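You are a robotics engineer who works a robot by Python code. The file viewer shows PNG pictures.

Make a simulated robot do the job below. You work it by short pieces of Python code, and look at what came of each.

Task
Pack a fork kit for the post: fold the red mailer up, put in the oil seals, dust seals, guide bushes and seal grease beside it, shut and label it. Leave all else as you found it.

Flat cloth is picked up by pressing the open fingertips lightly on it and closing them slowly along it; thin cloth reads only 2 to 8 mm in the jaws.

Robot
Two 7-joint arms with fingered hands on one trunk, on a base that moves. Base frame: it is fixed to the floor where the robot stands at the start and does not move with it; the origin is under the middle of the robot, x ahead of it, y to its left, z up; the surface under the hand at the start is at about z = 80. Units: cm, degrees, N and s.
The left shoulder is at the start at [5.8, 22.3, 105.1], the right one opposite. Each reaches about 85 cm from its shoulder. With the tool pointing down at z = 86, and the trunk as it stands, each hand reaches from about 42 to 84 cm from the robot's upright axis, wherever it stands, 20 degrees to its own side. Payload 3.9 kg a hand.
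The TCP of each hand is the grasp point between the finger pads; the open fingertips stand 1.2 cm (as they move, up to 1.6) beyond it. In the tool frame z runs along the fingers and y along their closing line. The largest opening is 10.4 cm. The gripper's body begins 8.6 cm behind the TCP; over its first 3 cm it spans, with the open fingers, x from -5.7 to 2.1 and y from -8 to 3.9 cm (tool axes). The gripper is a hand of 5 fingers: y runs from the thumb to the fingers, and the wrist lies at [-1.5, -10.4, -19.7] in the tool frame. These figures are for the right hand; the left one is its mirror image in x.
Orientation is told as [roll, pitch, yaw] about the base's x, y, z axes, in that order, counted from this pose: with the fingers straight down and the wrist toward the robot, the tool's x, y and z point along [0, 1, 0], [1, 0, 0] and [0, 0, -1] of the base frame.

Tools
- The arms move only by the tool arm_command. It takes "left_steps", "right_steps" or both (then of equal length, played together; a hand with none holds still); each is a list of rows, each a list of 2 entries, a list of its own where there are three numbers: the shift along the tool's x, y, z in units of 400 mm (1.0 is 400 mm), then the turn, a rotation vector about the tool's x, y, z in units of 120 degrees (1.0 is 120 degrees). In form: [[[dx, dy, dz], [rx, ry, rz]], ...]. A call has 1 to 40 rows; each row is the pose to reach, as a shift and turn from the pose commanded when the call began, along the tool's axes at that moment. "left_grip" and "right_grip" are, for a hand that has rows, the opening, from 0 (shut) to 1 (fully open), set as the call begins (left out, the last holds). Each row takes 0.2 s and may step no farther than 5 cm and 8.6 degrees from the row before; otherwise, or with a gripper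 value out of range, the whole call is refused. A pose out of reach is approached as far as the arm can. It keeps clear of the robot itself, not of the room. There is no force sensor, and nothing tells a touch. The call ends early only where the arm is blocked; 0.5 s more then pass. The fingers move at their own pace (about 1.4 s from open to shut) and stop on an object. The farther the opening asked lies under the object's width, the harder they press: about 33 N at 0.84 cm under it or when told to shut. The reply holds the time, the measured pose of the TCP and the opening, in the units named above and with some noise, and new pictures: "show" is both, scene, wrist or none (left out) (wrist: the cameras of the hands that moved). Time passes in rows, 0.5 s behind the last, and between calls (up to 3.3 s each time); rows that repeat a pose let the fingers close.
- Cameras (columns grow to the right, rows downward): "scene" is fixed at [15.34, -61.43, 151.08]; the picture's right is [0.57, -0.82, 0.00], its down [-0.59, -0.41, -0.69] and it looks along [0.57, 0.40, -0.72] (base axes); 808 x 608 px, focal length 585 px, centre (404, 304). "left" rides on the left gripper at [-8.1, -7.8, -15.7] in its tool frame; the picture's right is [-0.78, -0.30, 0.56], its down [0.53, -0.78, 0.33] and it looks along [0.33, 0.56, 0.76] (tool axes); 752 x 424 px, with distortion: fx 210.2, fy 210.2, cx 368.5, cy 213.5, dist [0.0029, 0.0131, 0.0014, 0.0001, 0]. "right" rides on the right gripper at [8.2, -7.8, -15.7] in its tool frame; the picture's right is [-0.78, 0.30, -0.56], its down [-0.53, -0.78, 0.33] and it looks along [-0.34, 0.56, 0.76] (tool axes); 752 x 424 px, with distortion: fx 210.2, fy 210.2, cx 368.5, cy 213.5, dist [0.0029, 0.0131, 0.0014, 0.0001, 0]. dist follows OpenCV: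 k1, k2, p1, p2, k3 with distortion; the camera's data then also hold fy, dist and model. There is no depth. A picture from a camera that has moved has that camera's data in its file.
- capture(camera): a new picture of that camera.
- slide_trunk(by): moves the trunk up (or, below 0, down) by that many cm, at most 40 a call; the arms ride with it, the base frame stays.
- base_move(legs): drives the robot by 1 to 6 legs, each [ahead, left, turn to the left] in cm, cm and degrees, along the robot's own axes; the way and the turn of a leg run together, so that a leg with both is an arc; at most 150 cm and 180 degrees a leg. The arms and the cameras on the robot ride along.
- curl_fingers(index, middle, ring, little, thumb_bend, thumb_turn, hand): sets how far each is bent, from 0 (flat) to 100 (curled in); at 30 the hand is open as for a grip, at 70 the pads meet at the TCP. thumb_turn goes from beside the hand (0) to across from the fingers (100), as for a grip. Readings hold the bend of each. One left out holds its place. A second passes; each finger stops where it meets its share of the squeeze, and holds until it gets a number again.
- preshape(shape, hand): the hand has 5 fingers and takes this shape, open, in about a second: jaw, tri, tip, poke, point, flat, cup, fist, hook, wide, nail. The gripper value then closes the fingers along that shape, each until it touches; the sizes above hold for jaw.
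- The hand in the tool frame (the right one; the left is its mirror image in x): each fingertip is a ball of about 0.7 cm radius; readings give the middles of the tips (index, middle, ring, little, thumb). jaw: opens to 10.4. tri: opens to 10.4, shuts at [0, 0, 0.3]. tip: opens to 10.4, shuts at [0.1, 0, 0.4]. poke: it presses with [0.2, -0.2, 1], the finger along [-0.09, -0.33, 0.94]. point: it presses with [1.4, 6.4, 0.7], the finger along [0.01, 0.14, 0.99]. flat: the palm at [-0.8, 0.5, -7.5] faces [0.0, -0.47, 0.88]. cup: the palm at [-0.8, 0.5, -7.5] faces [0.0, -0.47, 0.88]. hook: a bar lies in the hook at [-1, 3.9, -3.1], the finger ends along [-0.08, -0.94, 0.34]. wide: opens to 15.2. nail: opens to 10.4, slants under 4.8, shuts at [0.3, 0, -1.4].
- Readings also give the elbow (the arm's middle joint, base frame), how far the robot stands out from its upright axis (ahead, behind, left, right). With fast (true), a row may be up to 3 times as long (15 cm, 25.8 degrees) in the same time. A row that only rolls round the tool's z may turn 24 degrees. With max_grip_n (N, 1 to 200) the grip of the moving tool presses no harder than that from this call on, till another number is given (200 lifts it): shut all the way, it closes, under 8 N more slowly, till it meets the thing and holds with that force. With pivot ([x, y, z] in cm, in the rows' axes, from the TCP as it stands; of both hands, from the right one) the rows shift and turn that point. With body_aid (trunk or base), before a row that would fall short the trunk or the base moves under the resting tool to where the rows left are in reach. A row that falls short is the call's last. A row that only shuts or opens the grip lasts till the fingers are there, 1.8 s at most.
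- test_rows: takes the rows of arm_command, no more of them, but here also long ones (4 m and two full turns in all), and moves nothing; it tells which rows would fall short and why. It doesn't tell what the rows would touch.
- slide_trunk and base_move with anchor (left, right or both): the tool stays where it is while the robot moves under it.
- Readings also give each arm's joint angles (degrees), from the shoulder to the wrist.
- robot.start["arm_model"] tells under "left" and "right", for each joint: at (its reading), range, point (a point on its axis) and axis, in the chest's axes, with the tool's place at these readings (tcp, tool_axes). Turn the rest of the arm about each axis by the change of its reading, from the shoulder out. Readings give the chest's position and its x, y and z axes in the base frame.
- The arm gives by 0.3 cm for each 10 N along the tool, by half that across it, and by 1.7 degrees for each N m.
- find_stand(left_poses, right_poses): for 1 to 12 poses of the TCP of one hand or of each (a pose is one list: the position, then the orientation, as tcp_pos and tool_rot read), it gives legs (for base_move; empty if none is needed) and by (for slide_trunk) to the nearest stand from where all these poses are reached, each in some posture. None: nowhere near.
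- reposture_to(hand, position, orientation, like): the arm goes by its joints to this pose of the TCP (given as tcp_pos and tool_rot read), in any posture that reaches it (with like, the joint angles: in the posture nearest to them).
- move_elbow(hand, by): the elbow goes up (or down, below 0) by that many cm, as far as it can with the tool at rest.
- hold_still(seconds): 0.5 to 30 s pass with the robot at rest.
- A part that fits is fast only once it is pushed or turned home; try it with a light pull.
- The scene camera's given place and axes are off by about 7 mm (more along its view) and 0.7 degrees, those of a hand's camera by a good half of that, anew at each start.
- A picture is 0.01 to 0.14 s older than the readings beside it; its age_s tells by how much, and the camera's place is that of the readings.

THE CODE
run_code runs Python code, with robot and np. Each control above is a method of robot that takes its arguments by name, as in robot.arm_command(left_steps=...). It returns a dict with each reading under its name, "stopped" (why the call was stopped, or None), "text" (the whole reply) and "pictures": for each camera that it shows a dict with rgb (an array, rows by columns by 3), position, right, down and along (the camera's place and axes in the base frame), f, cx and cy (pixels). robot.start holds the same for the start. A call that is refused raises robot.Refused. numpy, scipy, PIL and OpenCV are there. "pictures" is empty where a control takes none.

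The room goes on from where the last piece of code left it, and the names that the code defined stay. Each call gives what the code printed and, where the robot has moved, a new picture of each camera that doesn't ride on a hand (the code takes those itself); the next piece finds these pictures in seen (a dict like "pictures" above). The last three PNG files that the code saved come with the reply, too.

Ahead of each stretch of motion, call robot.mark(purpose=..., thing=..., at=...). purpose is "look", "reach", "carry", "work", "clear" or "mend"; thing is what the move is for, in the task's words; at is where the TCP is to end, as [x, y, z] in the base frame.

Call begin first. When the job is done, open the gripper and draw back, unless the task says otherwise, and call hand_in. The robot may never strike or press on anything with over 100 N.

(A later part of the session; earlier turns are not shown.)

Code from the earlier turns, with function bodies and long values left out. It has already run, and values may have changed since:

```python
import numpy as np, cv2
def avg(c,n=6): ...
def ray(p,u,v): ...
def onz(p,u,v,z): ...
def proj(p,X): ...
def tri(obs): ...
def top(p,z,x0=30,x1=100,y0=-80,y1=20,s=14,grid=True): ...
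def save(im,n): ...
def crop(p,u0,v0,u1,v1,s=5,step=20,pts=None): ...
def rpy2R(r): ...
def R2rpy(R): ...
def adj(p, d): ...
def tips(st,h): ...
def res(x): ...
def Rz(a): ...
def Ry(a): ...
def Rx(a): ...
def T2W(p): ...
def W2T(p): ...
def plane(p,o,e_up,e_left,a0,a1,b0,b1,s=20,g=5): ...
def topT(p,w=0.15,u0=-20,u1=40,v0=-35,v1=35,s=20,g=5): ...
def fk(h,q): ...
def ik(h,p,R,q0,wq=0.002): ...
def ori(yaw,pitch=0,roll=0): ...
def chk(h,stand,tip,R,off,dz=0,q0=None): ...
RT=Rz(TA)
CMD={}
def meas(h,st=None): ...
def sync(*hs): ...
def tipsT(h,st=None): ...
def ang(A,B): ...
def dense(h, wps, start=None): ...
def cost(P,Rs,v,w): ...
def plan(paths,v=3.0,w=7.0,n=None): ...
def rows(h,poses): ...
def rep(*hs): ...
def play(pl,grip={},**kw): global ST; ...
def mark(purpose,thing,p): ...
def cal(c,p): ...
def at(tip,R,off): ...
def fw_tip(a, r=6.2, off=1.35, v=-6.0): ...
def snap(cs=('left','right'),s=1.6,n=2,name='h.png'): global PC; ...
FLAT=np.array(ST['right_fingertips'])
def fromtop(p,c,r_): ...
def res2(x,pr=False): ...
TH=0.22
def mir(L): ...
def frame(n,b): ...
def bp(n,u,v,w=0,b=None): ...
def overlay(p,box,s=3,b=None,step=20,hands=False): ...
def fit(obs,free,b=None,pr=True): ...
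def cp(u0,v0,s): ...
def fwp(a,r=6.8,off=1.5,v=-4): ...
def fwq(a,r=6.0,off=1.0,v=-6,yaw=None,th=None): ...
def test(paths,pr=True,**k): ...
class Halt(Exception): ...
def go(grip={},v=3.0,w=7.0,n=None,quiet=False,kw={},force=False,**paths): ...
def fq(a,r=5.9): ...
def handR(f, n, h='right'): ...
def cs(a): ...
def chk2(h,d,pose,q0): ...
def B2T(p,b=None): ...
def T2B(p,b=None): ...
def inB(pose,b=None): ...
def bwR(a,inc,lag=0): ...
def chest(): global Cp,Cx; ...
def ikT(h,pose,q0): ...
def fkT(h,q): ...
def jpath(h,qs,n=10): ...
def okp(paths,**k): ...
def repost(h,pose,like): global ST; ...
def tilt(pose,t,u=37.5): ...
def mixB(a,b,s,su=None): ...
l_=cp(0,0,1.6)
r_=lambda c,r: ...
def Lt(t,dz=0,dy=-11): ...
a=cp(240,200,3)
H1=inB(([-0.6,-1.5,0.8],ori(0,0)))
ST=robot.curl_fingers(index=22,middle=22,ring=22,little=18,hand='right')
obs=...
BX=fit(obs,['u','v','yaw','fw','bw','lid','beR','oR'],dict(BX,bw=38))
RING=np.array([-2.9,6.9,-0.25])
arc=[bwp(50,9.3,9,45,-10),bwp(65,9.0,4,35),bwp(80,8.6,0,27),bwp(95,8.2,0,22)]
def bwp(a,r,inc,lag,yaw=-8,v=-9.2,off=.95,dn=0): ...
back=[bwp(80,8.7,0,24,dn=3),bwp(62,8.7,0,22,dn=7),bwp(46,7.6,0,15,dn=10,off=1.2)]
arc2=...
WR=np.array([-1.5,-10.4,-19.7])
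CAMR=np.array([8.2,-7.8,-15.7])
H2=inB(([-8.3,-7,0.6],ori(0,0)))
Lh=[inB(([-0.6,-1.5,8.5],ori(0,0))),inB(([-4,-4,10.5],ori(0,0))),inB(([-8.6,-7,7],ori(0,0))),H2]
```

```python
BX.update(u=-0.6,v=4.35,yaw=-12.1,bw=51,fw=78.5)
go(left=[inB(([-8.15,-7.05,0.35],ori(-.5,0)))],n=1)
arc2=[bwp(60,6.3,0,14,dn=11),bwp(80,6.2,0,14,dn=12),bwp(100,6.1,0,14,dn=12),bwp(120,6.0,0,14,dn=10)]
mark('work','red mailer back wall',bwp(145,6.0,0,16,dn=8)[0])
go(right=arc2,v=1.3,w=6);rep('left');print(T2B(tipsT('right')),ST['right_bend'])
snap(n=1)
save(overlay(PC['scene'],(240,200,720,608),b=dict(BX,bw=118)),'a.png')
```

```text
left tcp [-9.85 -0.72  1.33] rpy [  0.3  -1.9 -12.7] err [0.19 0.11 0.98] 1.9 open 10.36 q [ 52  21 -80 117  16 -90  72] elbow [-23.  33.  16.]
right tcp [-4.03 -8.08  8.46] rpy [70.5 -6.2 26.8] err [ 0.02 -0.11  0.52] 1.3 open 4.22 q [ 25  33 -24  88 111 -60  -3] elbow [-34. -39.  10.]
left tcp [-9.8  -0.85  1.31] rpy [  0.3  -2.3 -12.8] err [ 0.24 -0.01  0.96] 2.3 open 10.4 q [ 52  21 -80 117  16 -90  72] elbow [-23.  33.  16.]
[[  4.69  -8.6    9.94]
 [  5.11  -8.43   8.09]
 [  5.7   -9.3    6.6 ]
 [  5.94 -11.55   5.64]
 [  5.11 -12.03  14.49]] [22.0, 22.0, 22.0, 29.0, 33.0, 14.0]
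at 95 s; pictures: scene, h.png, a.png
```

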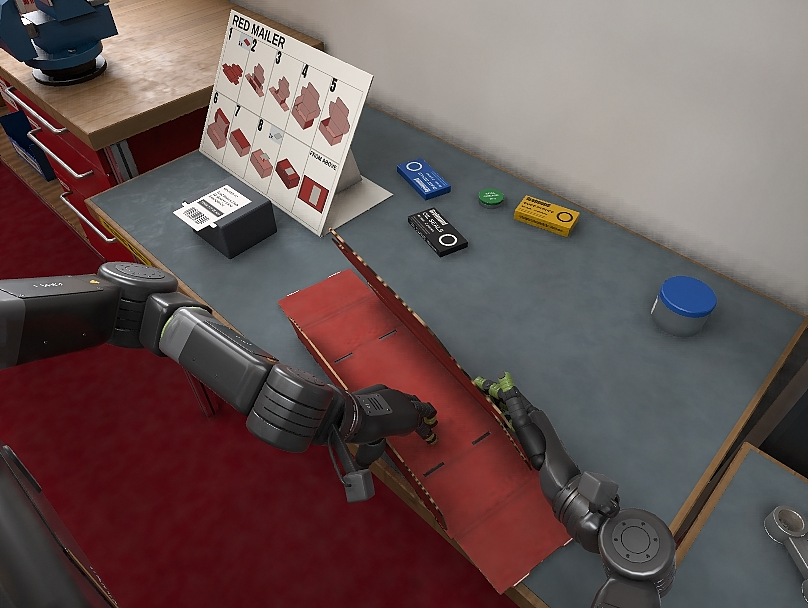

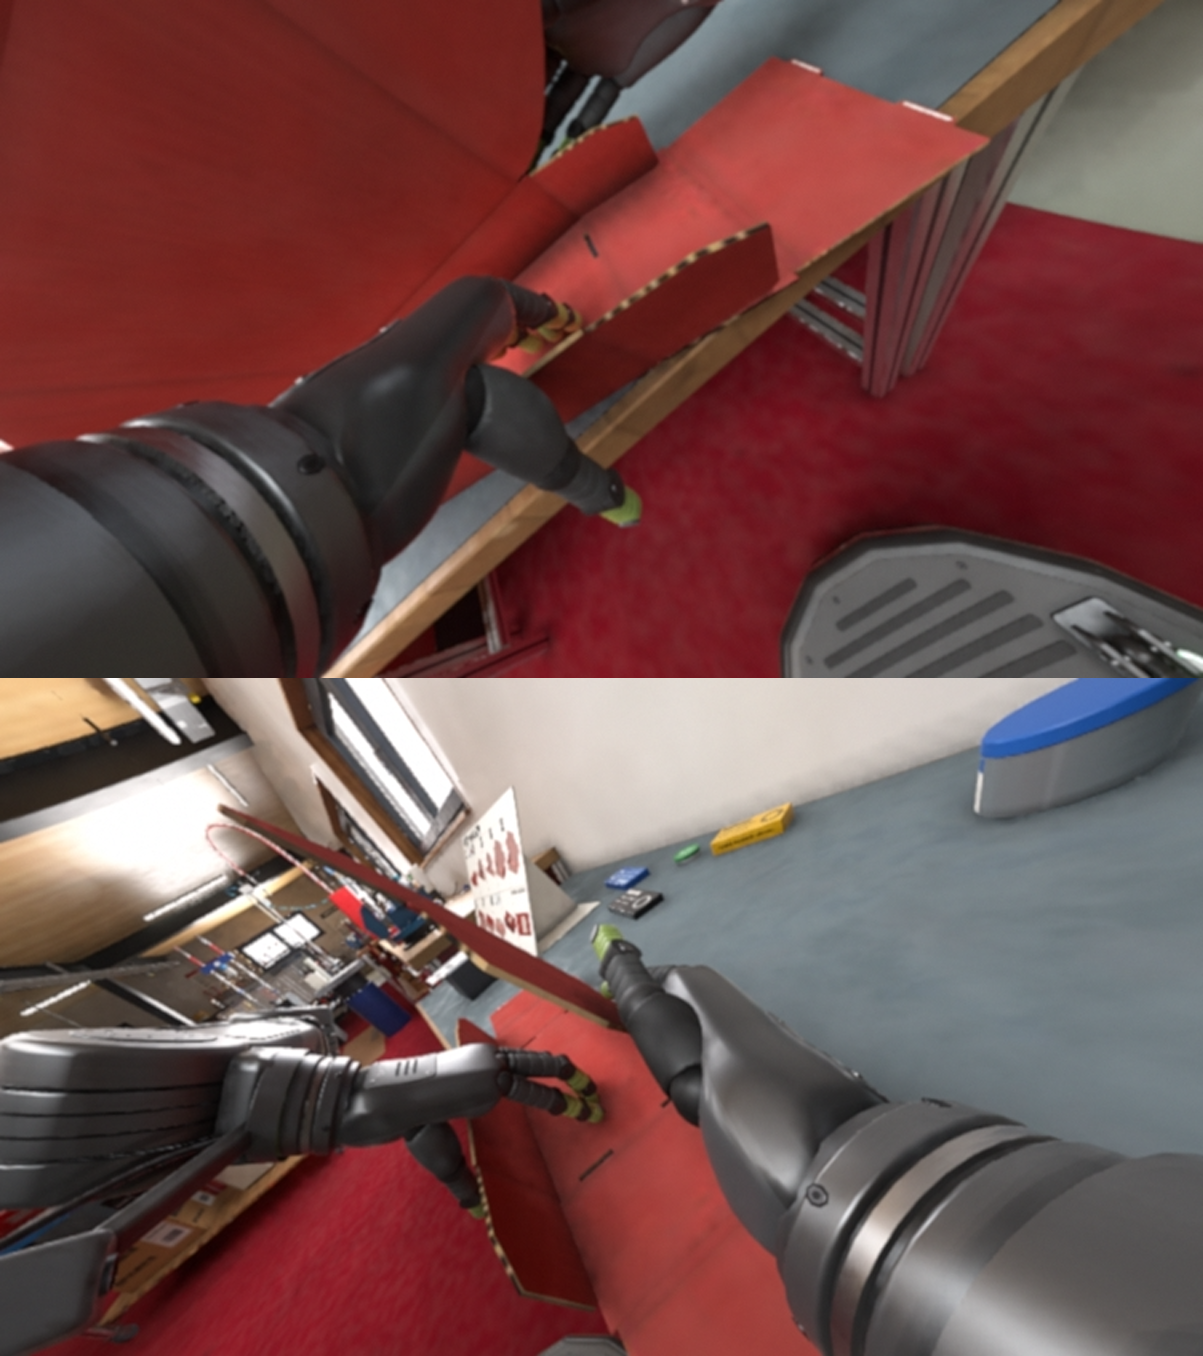

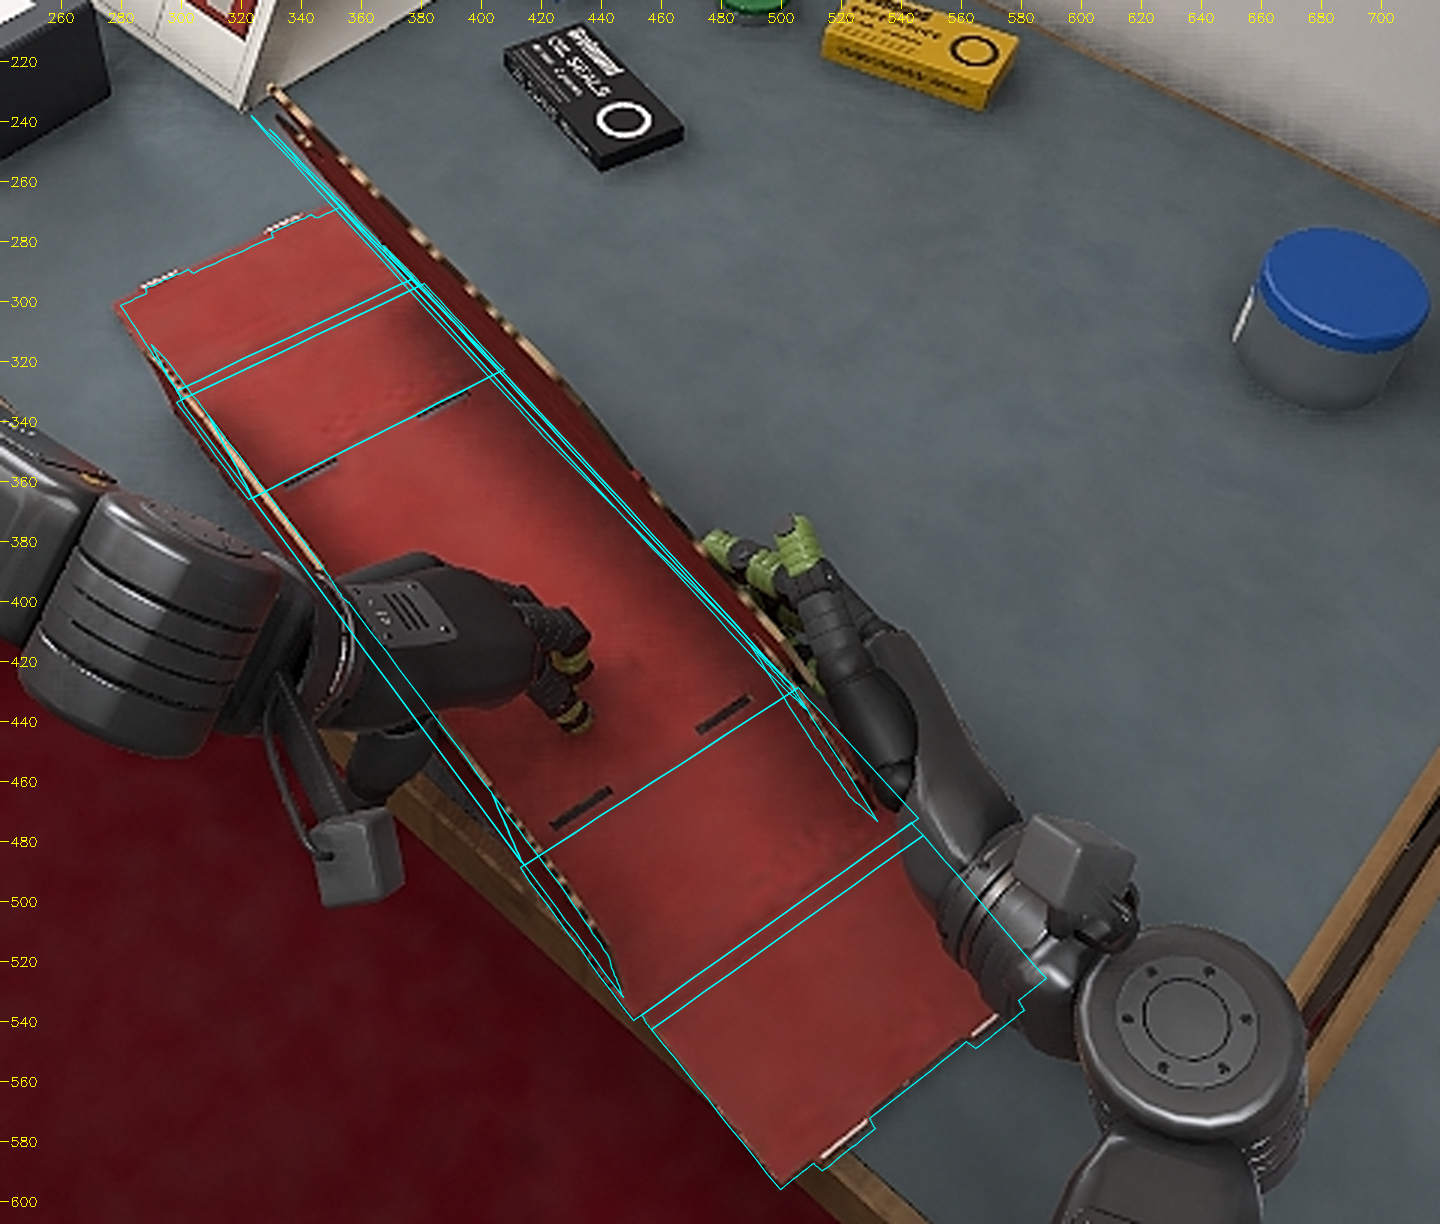

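```python
go(right=[bwp(134,6.1,0,15,dn=9),bwp(148,6.1,0,17,dn=8)],v=1.2,w=6);rep('left');print(T2B(tipsT('right')),ST['right_bend'])
snap((),n=1)
im1=overlay(PC['scene'],(240,250,660,608),b=dict(BX,bw=142,lid=-5),s=2);im2=overlay(PC['right'],(100,30,520,388),b=dict(BX,bw=142,lid=-5),s=2)
back=[bwp(130,6.2,0,15,dn=9),bwp(110,6.2,0,14,dn=11),bwp(92,6.2,0,14,dn=12),bwp(78,6.2,0,10,dn=12,off=1.4,v=-10.5)]
mark('clear','red mailer back wall',back[-1][0])
go(right=back,v=1.8)
snap(n=2)
save(np.vstack([np.hstack([im1,im2]),np.hstack([overlay(PC['scene'],(240,150,660,608),b=dict(BX,bw=90),s=2)[:848],overlay(PC['right'],(100,0,520,424),b=dict(BX,bw=90),s=2)])]),'a.png')
```

```text
right tcp [-6.66 -8.    4.22] rpy [ 52.  -22.6  35. ] err [-0.04 -0.16  0.54] 1.0 open 4.12 q [ 18  32 -21  92 107 -58 -28] elbow [-37. -38.   9.]
left tcp [-9.86 -0.82  1.29] rpy [  0.4  -2.1 -12.8] err [0.19 0.02 0.94] 2.1 open 10.38 q [ 52  21 -80 117  16 -90  72] elbow [-23.  33.  16.]
[[  1.11  -8.44   7.9 ]
 [  1.78  -8.36   6.28]
 [  3.26  -9.5    5.07]
 [  3.84 -11.84   4.28]
 [ -0.52 -11.99  12.07]] [19.0, 21.0, 22.0, 31.0, 33.0, 14.0]
right tcp [  2.36 -10.27  11.49] rpy [95.6 22.7 23.7] err [-0.14 -0.04  0.15] 0.3 open 4.2 q [ 35  31 -27  71 118 -66  28] elbow [-30. -38.  13.]
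at 101 s; pictures: scene, h.png, a.png
```

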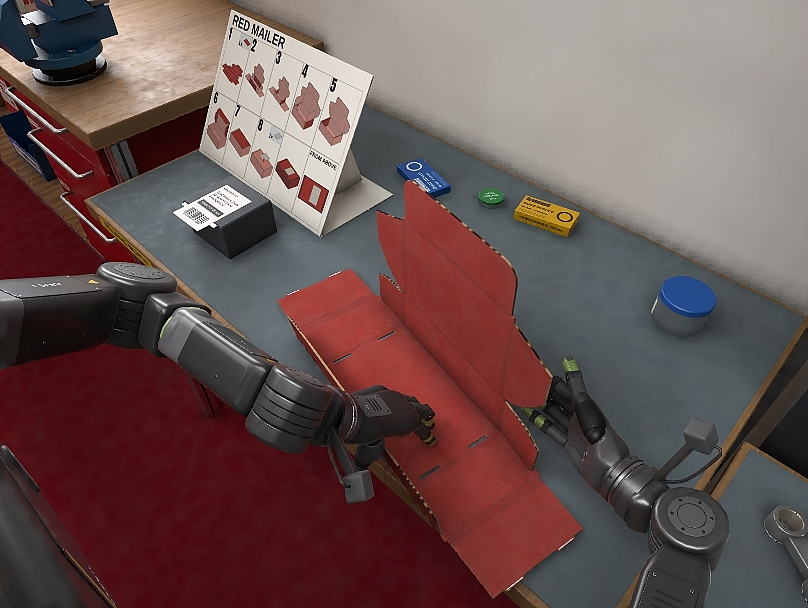

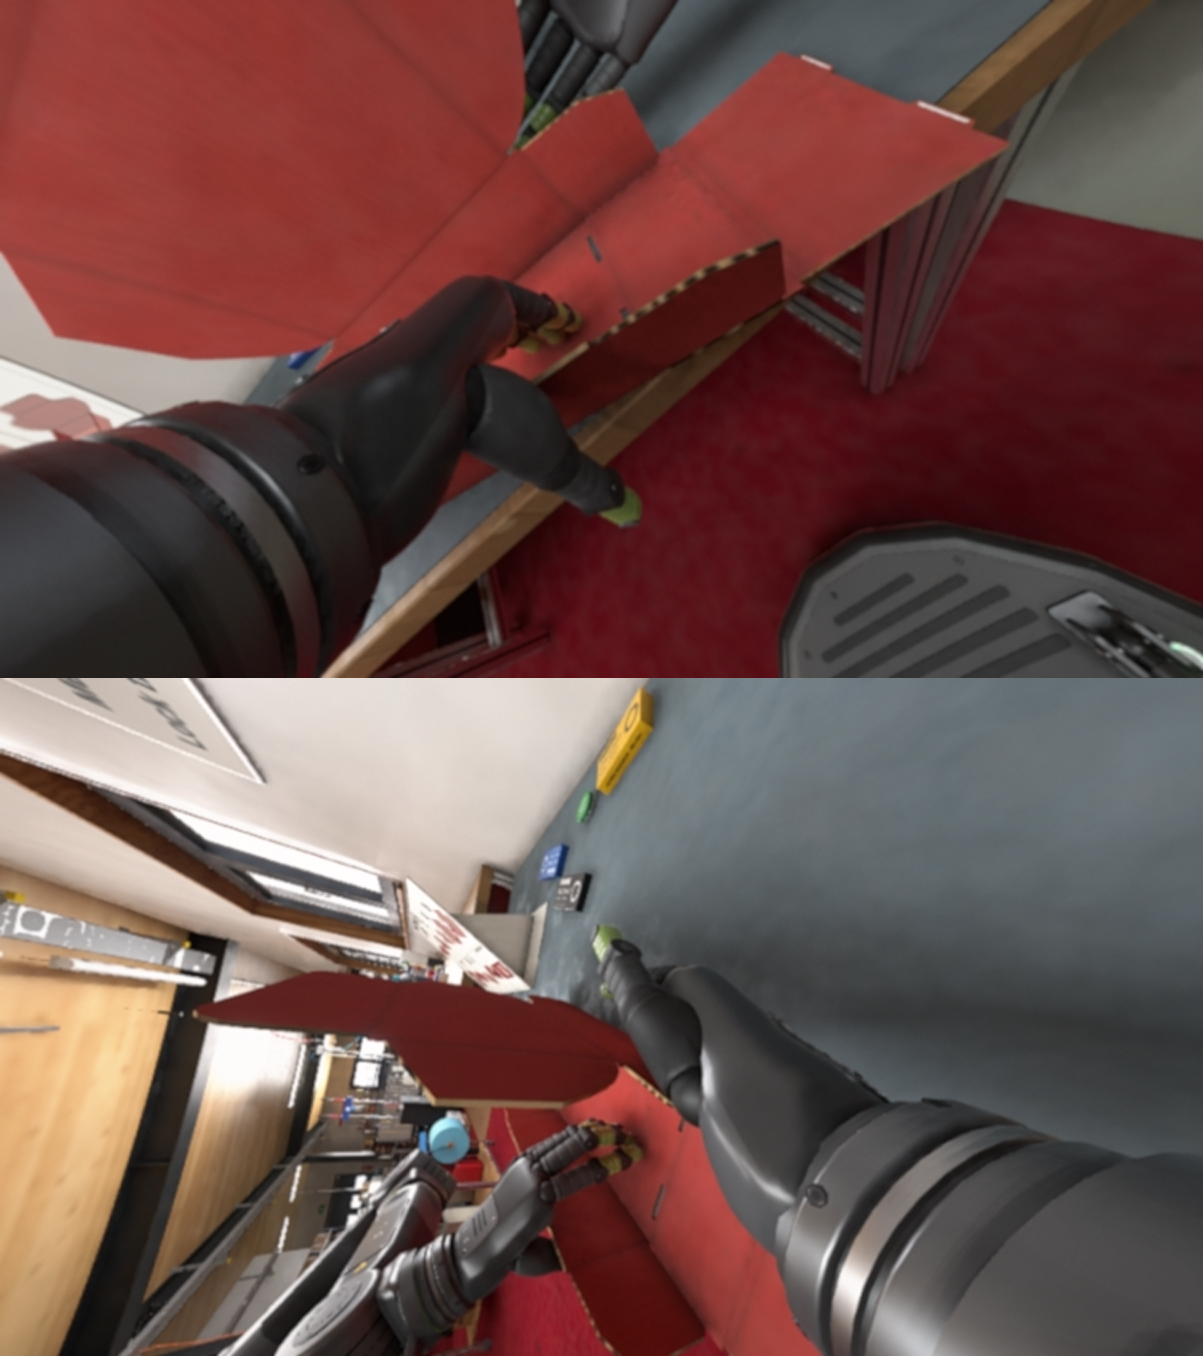

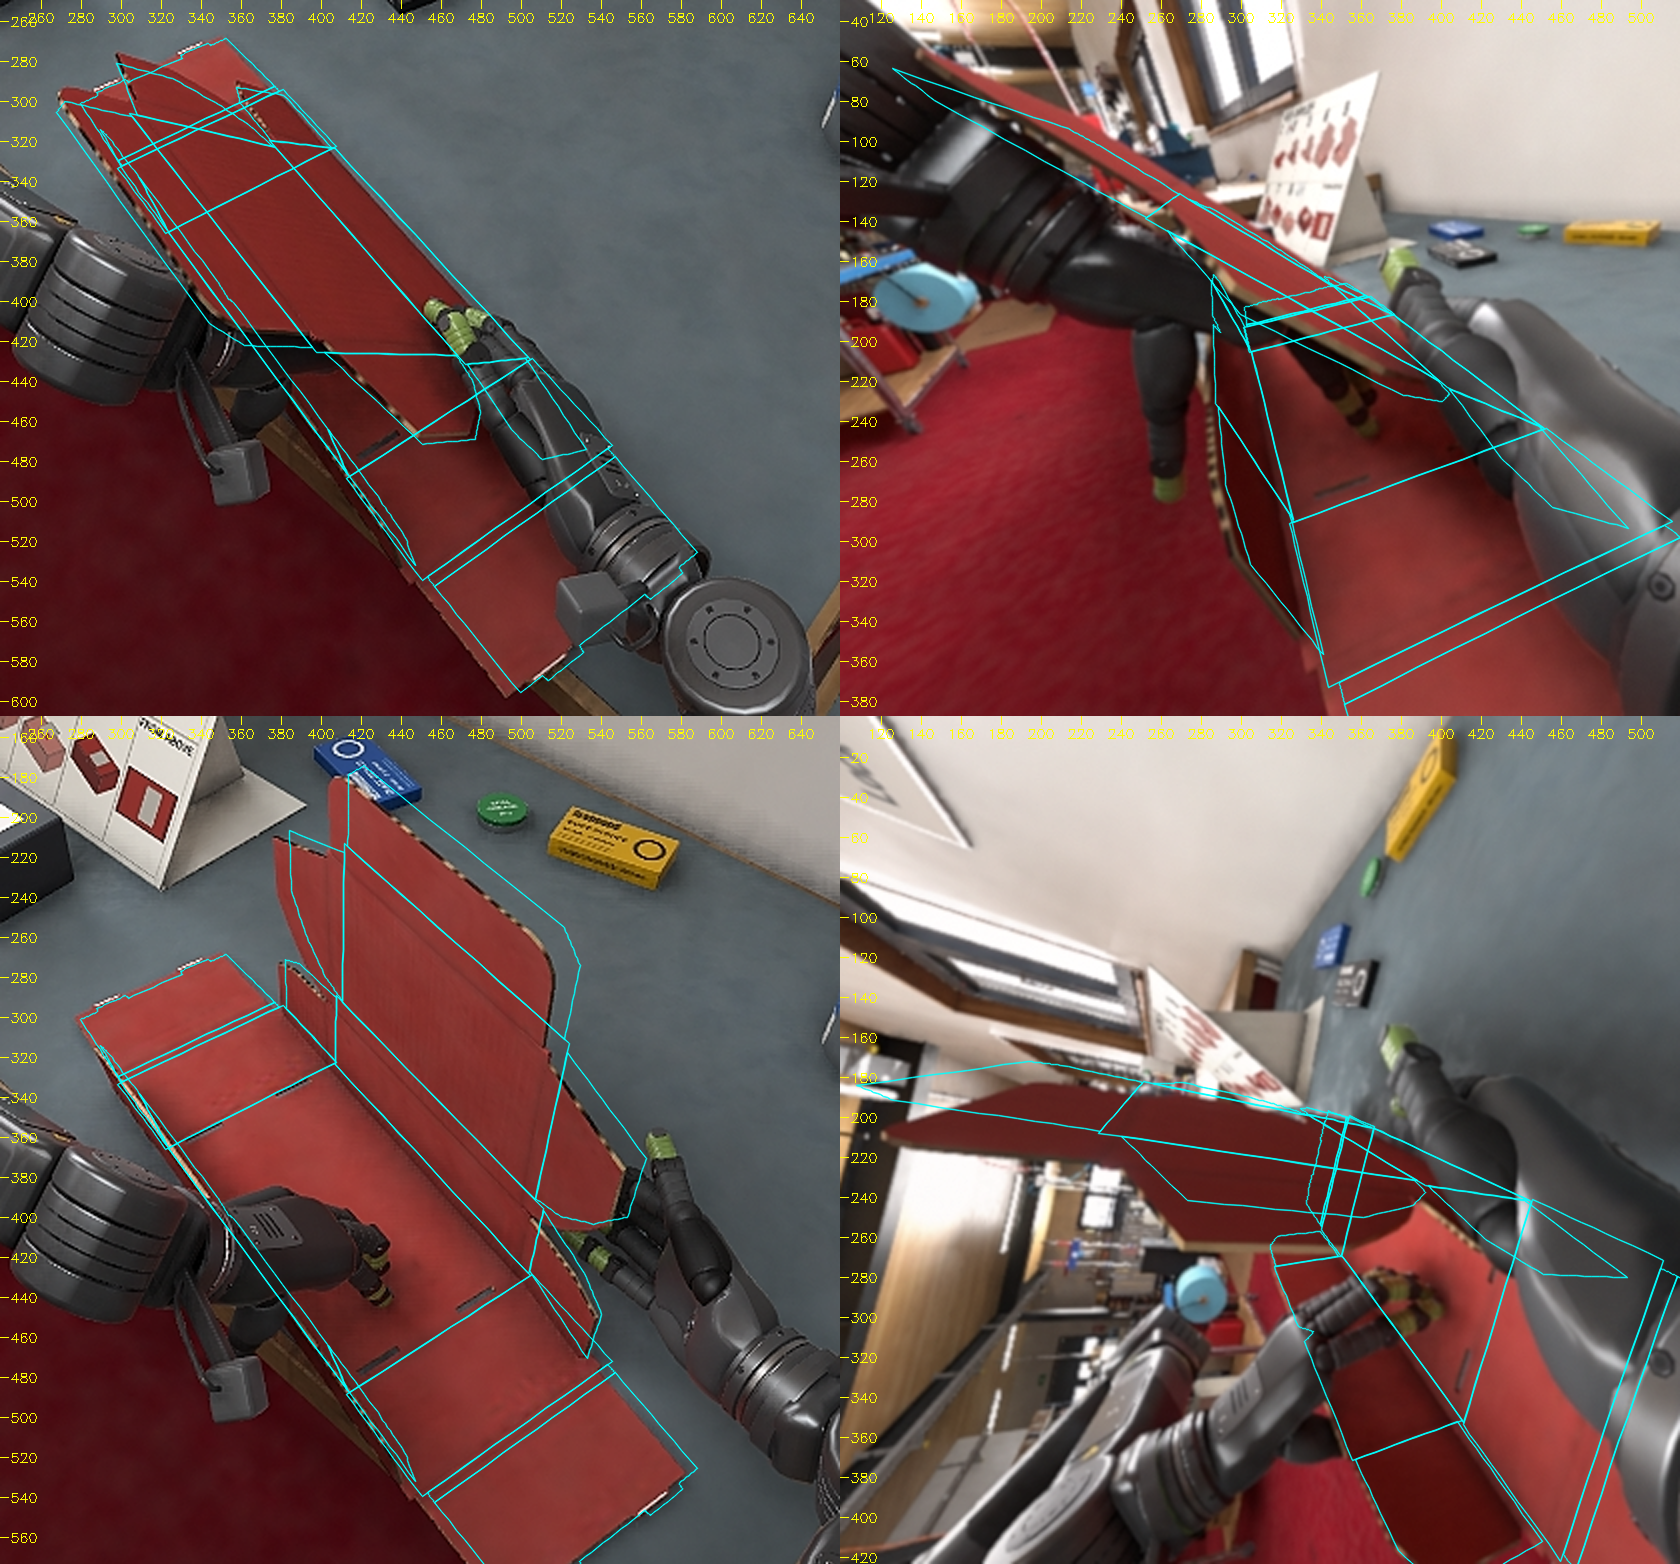

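```python
pL,RL=meas('left')
save(plane(PC['right'],T2W(pL),RT@-RL[:,2],RT@RL[:,1]*-1,-4,24,-12,16,s=32,g=2),'b.png')
s_=cp(0,0,1)
obs=[('scene','iR',-7.15,-28,(493.5,598)),('scene','iR',7.1,-28,(583,529)),('scene','iL',7.1,28,(350,268.5)),('scene','iL',-7.15,28,(277.5,301)),('scene','wiL',27.25,17.75,(376,209.5)),('scene','wiR',27.25,-17.75,(553,376)),
('left','base',4.1,-11.45,l_(595,249)),('left','iR',-7.15,-28,l_(1009,144)),('left','iR',7.1,-28,l_(781,52)),('left','feR',-13.65,-19,l_(779,241)),('left','beR',13.65,-19,l_(624,89)),('left','bw',15.45,-11,l_(508,153)),('left','wiL',27.25,17.75,l_(55,335))]
BX=fit(obs,['u','v','yaw','fw','bw','lid','beR'],dict(BX,bw=93))
save(overlay(PC['scene'],(240,150,720,608)),'a.png')
print(ST['right_fingertips'],ST['right_bend'])
```

```text
{'u': -1.0, 'v': 4.8, 'yaw': -12.7, 'fw': 76.5, 'bw': 93.9, 'lid': -2.7, 'beR': 10.4} res [-1.8 -1.7 -1.  -2.   1.  -0.5 -0.  -1.   0.9 -1.3 -2.  -1.2 -1.8 -1.7  1.6 -0.9 -0.2 -1.3  0.7 -0.6 -0.3  0.1 -2.1  1.1 -5.5 -0.6]
[[0.66, 6.99, -0.15], [-1.16, 7.3, 0.1], [-2.85, 7.13, -0.45], [-4.44, 5.48, -1.86], [4.12, 5.71, -4.67]] [22.0, 22.0, 22.0, 31.0, 33.0, 15.0]
at 101 s; pictures: b.png, a.png
```

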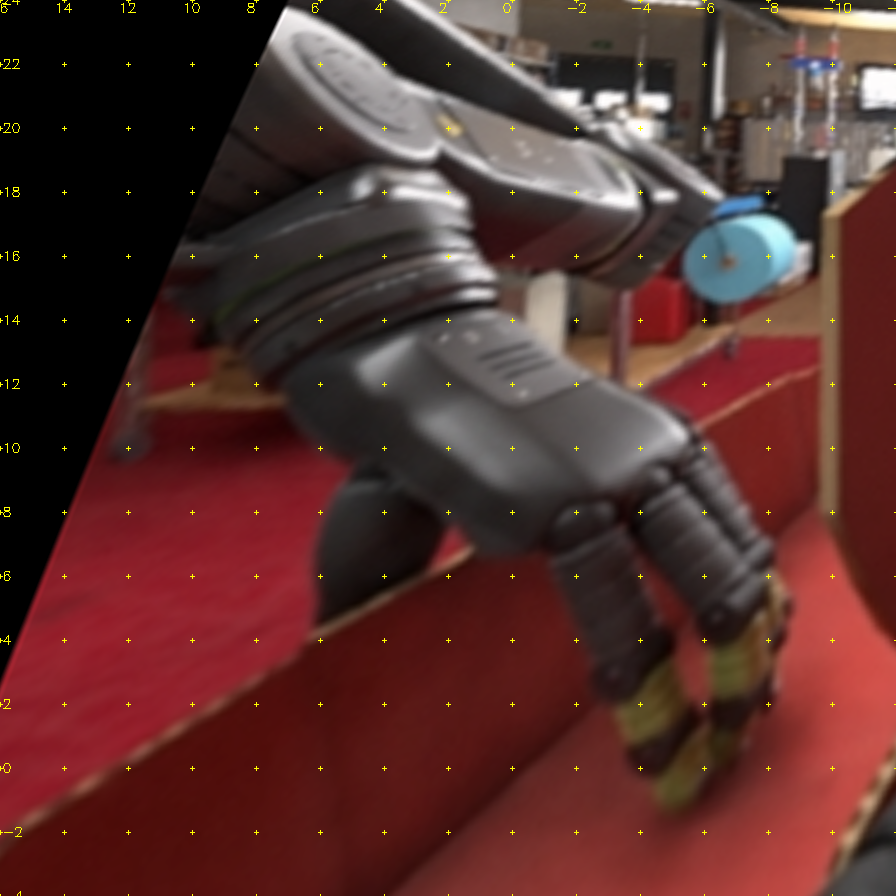

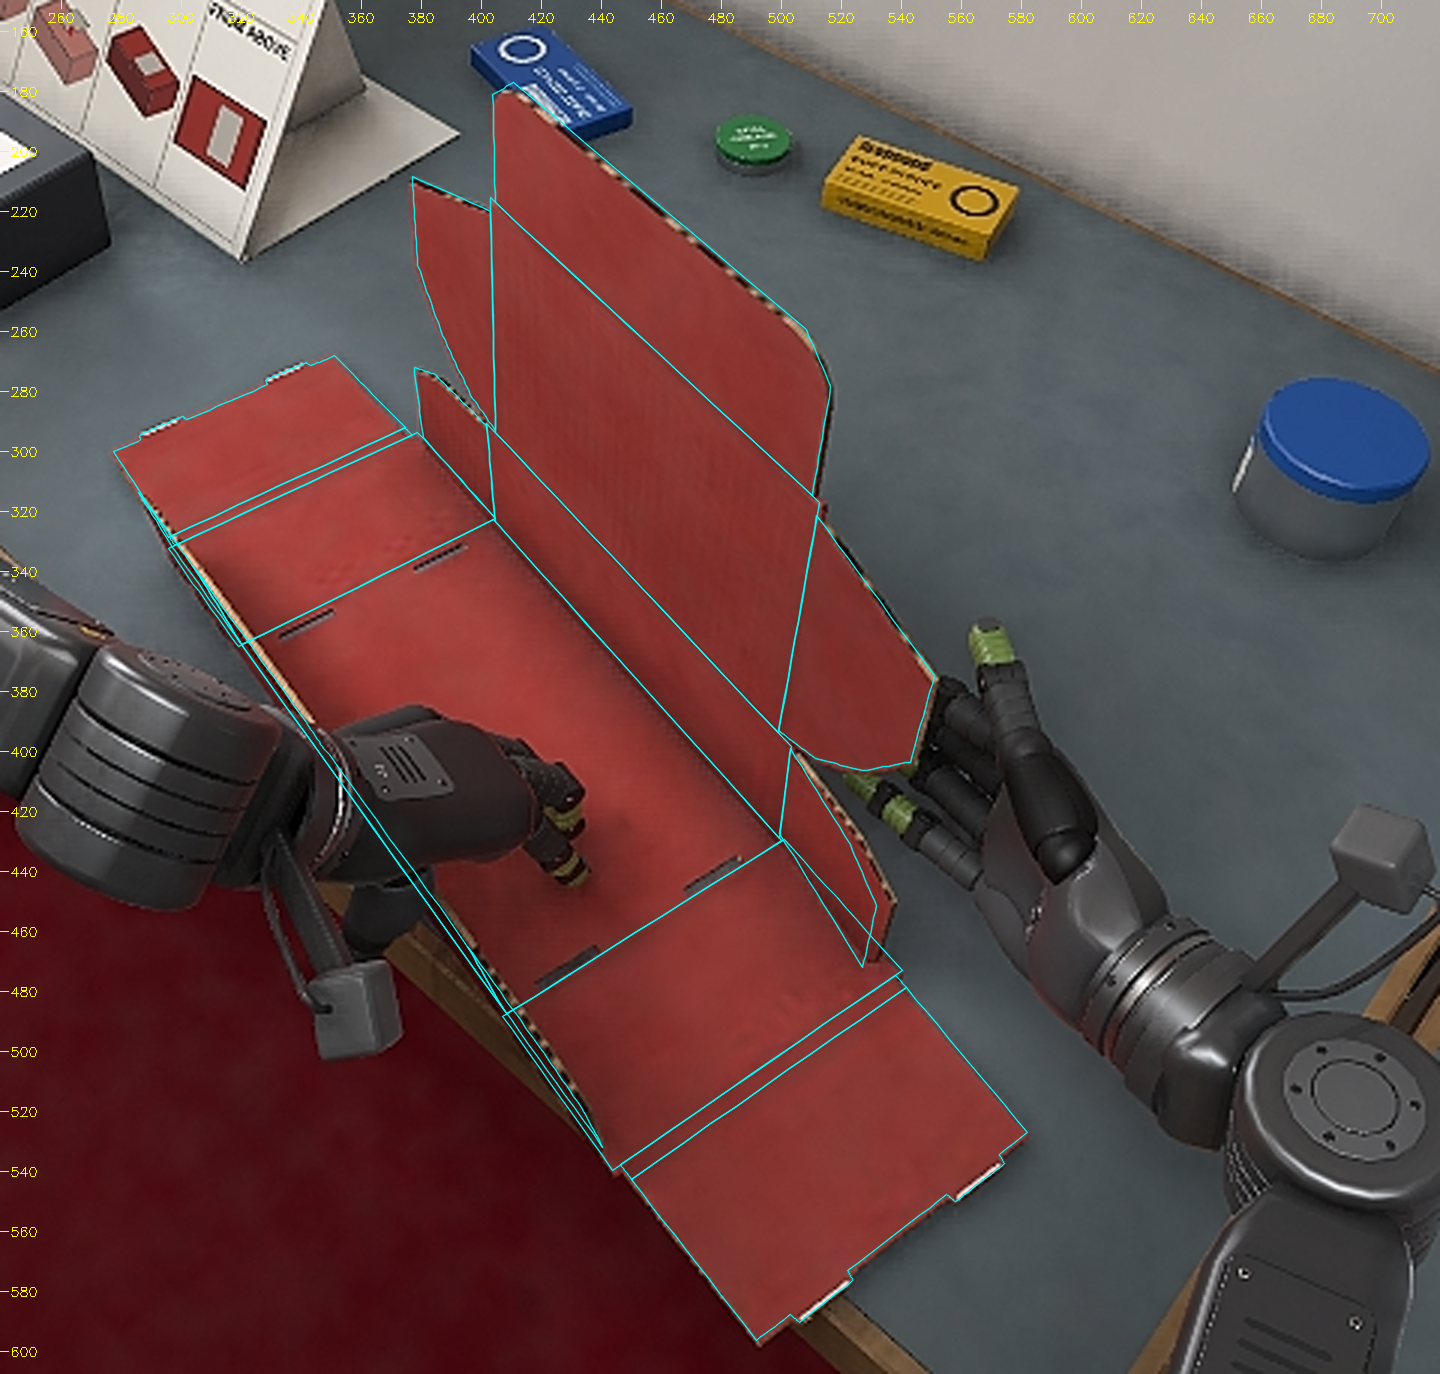

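```python
BX.update(u=-0.9,v=4.65,yaw=-12.7,beR=6,lid=-2.5,bw=93)
IDX=np.array([0.66,7.0,-0.15])
def earpose(n,phi,rho,hgt,R,off=1.0,tip=IDX):
    sg=1 if n[-1]=='L' else -1;fb=1 if n[0]=='b' else -1
    b=dict(BX);b[n]=phi
    return at(bp(n,fb*(7.65+hgt),sg*(11.78+rho),-off,b),Rz(BX['yaw'])@R,tip)
Re=ori(40,-8,10)
e0=earpose('beR',0,5.4,4.5,Re,off=1.6)
Rp=[inB(at([10.5,-19,7.5],Rx(-14)@Rz(-12)@bwR(88,0,0),RING)),inB(at([10.5,-21,7],ori(58,-15,45),IDX)),e0]
H3=inB(([-1,5,0.65],ori(-90,0)))
Lh=[inB(([-8.3,-6.5,9],ori(-3,0))),inB(([-5,-1,11.5],ori(-45,0))),inB(([-1.3,4.6,8],ori(-87,0))),H3]
sw=[earpose('beR',p,5.3,4.5,Re) for p in (20,45,70,95,115,133)]
for p,R in Rp+sw: print(T2B(p+R@IDX),T2B(p+R@np.array([-4.44,5.5,-1.9])),T2B(p+R@np.array([4.1,5.7,-4.67])),T2B(p+R@CAMR))
test(dict(right=Rp+sw));test(dict(left=Lh,right=Rp))
```

```text
[ 10.65 -18.03  10.92] [ 10.17 -21.45   6.52] [ 12.14 -21.61  15.28] [  6.96 -36.74  23.34]
[ 10.5 -21.    7. ] [ 14.16 -24.28   4.32] [  9.71 -23.71  12.1 ] [  5.49 -39.71  18.94]
[  9.01 -17.18   4.8 ] [ 11.21 -22.29   5.42] [  5.81 -16.47   9.62] [ -7.02 -24.47  19.2 ]
[  6.54 -17.1    4.67] [  8.74 -22.21   5.29] [  3.35 -16.39   9.49] [ -9.49 -24.39  19.07]
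[  4.38 -16.23   4.55] [  6.57 -21.34   5.18] [  1.18 -15.52   9.37] [-11.66 -23.52  18.96]
[  2.78 -14.53   4.47] [  4.98 -19.64   5.09] [ -0.42 -13.82   9.29] [-13.25 -21.82  18.87]
[  2.05 -12.31   4.43] [  4.25 -17.42   5.05] [ -1.14 -11.6    9.25] [-13.98 -19.6   18.83]
[  2.2  -10.45   4.44] [  4.39 -15.56   5.06] [-1.   -9.73  9.26] [-13.84 -17.73  18.84]
[ 2.86 -8.9   4.48] [  5.06 -14.01   5.1 ] [-0.33 -8.18  9.29] [-13.17 -16.18  18.88]
22 rows: every row is in reach
19 rows: every row is in reach
at 101 s; pictures: scene
```

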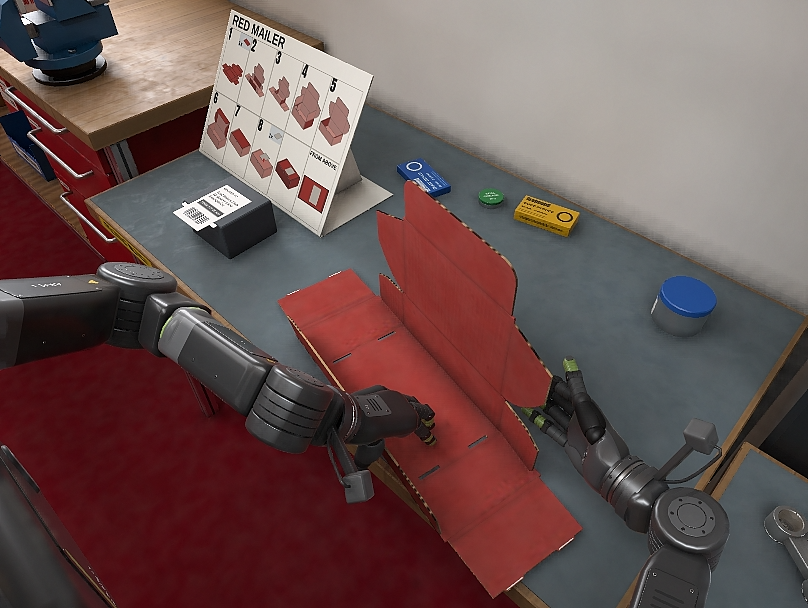

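```python
mark('reach','red mailer back right corner flap',e0[0])
go(left=Lh,right=Rp,grip=dict(left=0.88),v=2.6)
mark('work','red mailer back right corner flap',sw[-1][0])
go(right=sw,v=1.3);print(T2B(tipsT('right')),ST['right_bend'])
snap((),n=1);im1=overlay(PC['scene'],(340,300,620,580),b=dict(BX,beR=130),s=3);im2=overlay(PC['left'],(280,20,560,300),b=dict(BX,beR=130),s=3)
out=[earpose('beR',p,5.3,h,Re) for p,h in ((115,4.5),(95,4.5),(72,4.7))]+[inB(at([0,-18.5,9.5],ori(33,-8,10),IDX))]
mark('clear','red mailer back right corner flap',out[-1][0])
go(right=out,v=2)
snap((),n=2)
save(np.vstack([np.hstack([im1,im2]),np.hstack([overlay(PC['scene'],(340,300,620,580),b=dict(BX,beR=85),s=3),overlay(PC['left'],(280,20,560,300),b=dict(BX,beR=85),s=3)])]),'a.png')
```

```text
left tcp [-0.65  9.87  1.54] rpy [   0.4   -0.7 -102.8] err [0.12 0.13 0.89] 0.8 open 9.16 q [ 62  30 -66  76  97 -74 -68] elbow [-21.  38.  22.]
right tcp [ -1.89 -17.95   3.6 ] rpy [ 9.7 -8.  27.3] err [-0.16 -0.14  0.04] 0.3 open 4.2 q [ 26  47 -31 111  53 -57  13] elbow [-36. -45.  15.]
right tcp [-5.86 -8.19  3.24] rpy [ 9.7 -8.1 27.2] err [ 0.04  0.19 -0.  ] 0.3 open 3.93 q [ 25  35 -37 120  35 -66  26] elbow [-35. -39.  11.]
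[[  2.32  -8.29   4.53]
 [  4.1   -9.92   3.8 ]
 [  5.25 -11.3    4.21]
 [  5.03 -13.83   5.09]
 [ -0.36  -7.96   9.29]] [23.0, 23.0, 22.0, 31.0, 33.0, 15.0]
right tcp [-11.32 -16.55   8.41] rpy [ 9.9 -8.2 20.2] err [-0.1  -0.17  0.14] 0.3 open 4.29 q [ 14  54 -24 137  41 -66  36] elbow [-41. -48.  16.]
at 112 s; pictures: scene, a.png
```

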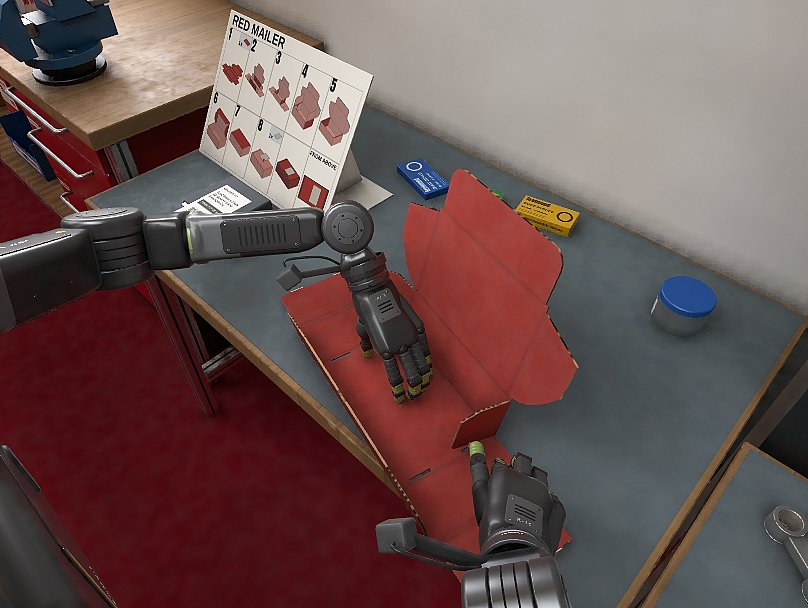

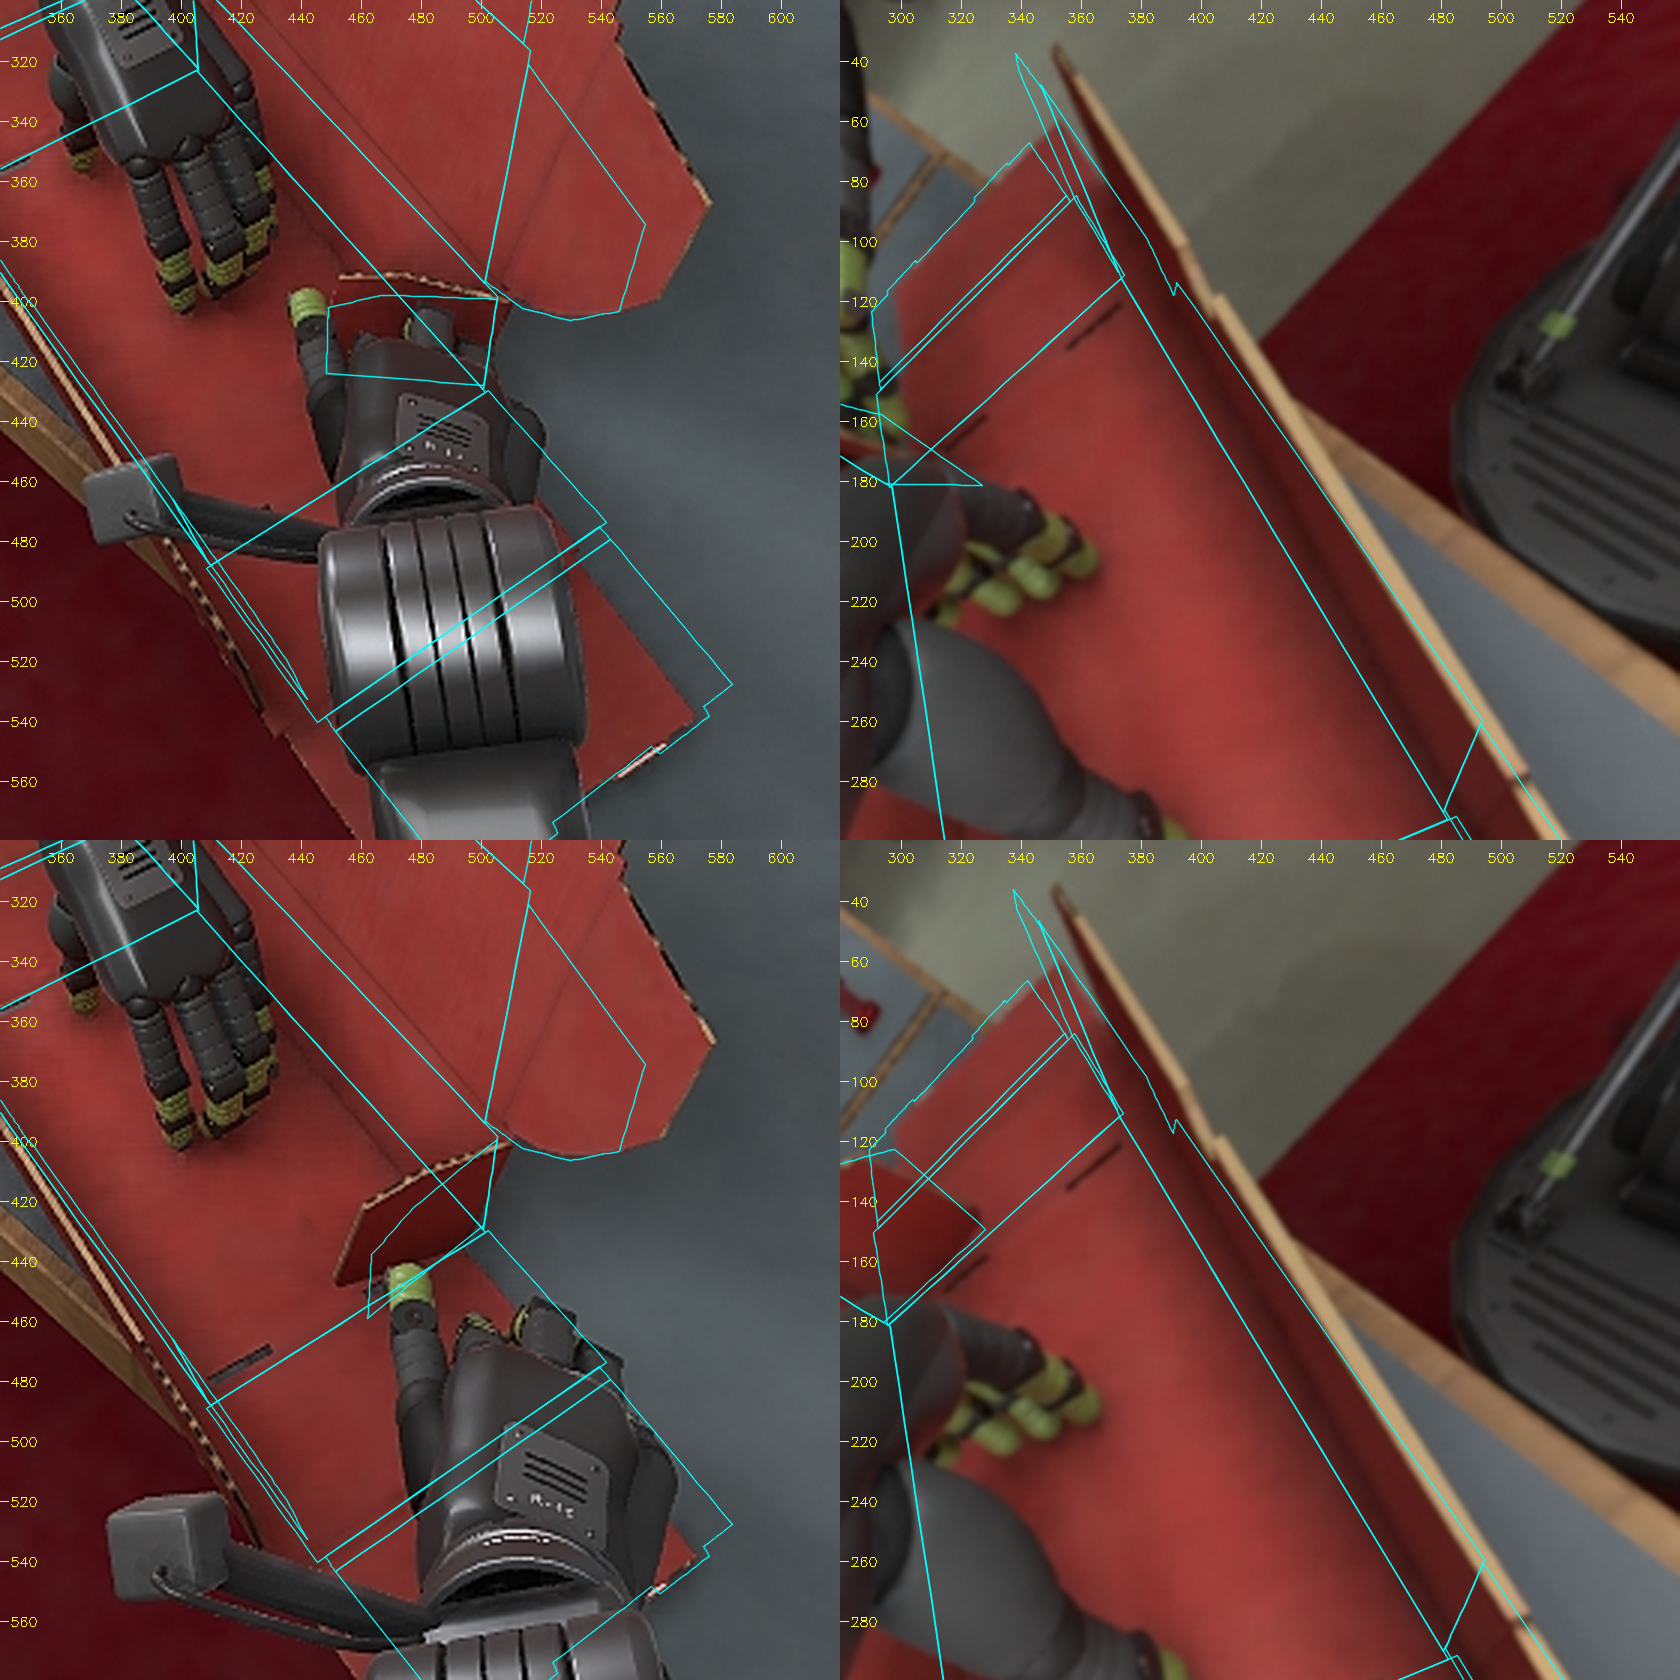

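```python
save(crop(PC['scene'],260,150,620,608,3),'a.png')
save(np.vstack([cv2.resize(PC[c]['rgb'],None,fx=1.6,fy=1.6,interpolation=cv2.INTER_CUBIC) for c in ['left','right']]),'h.png')
```

```text
at 112 s; pictures: a.png, h.png
```

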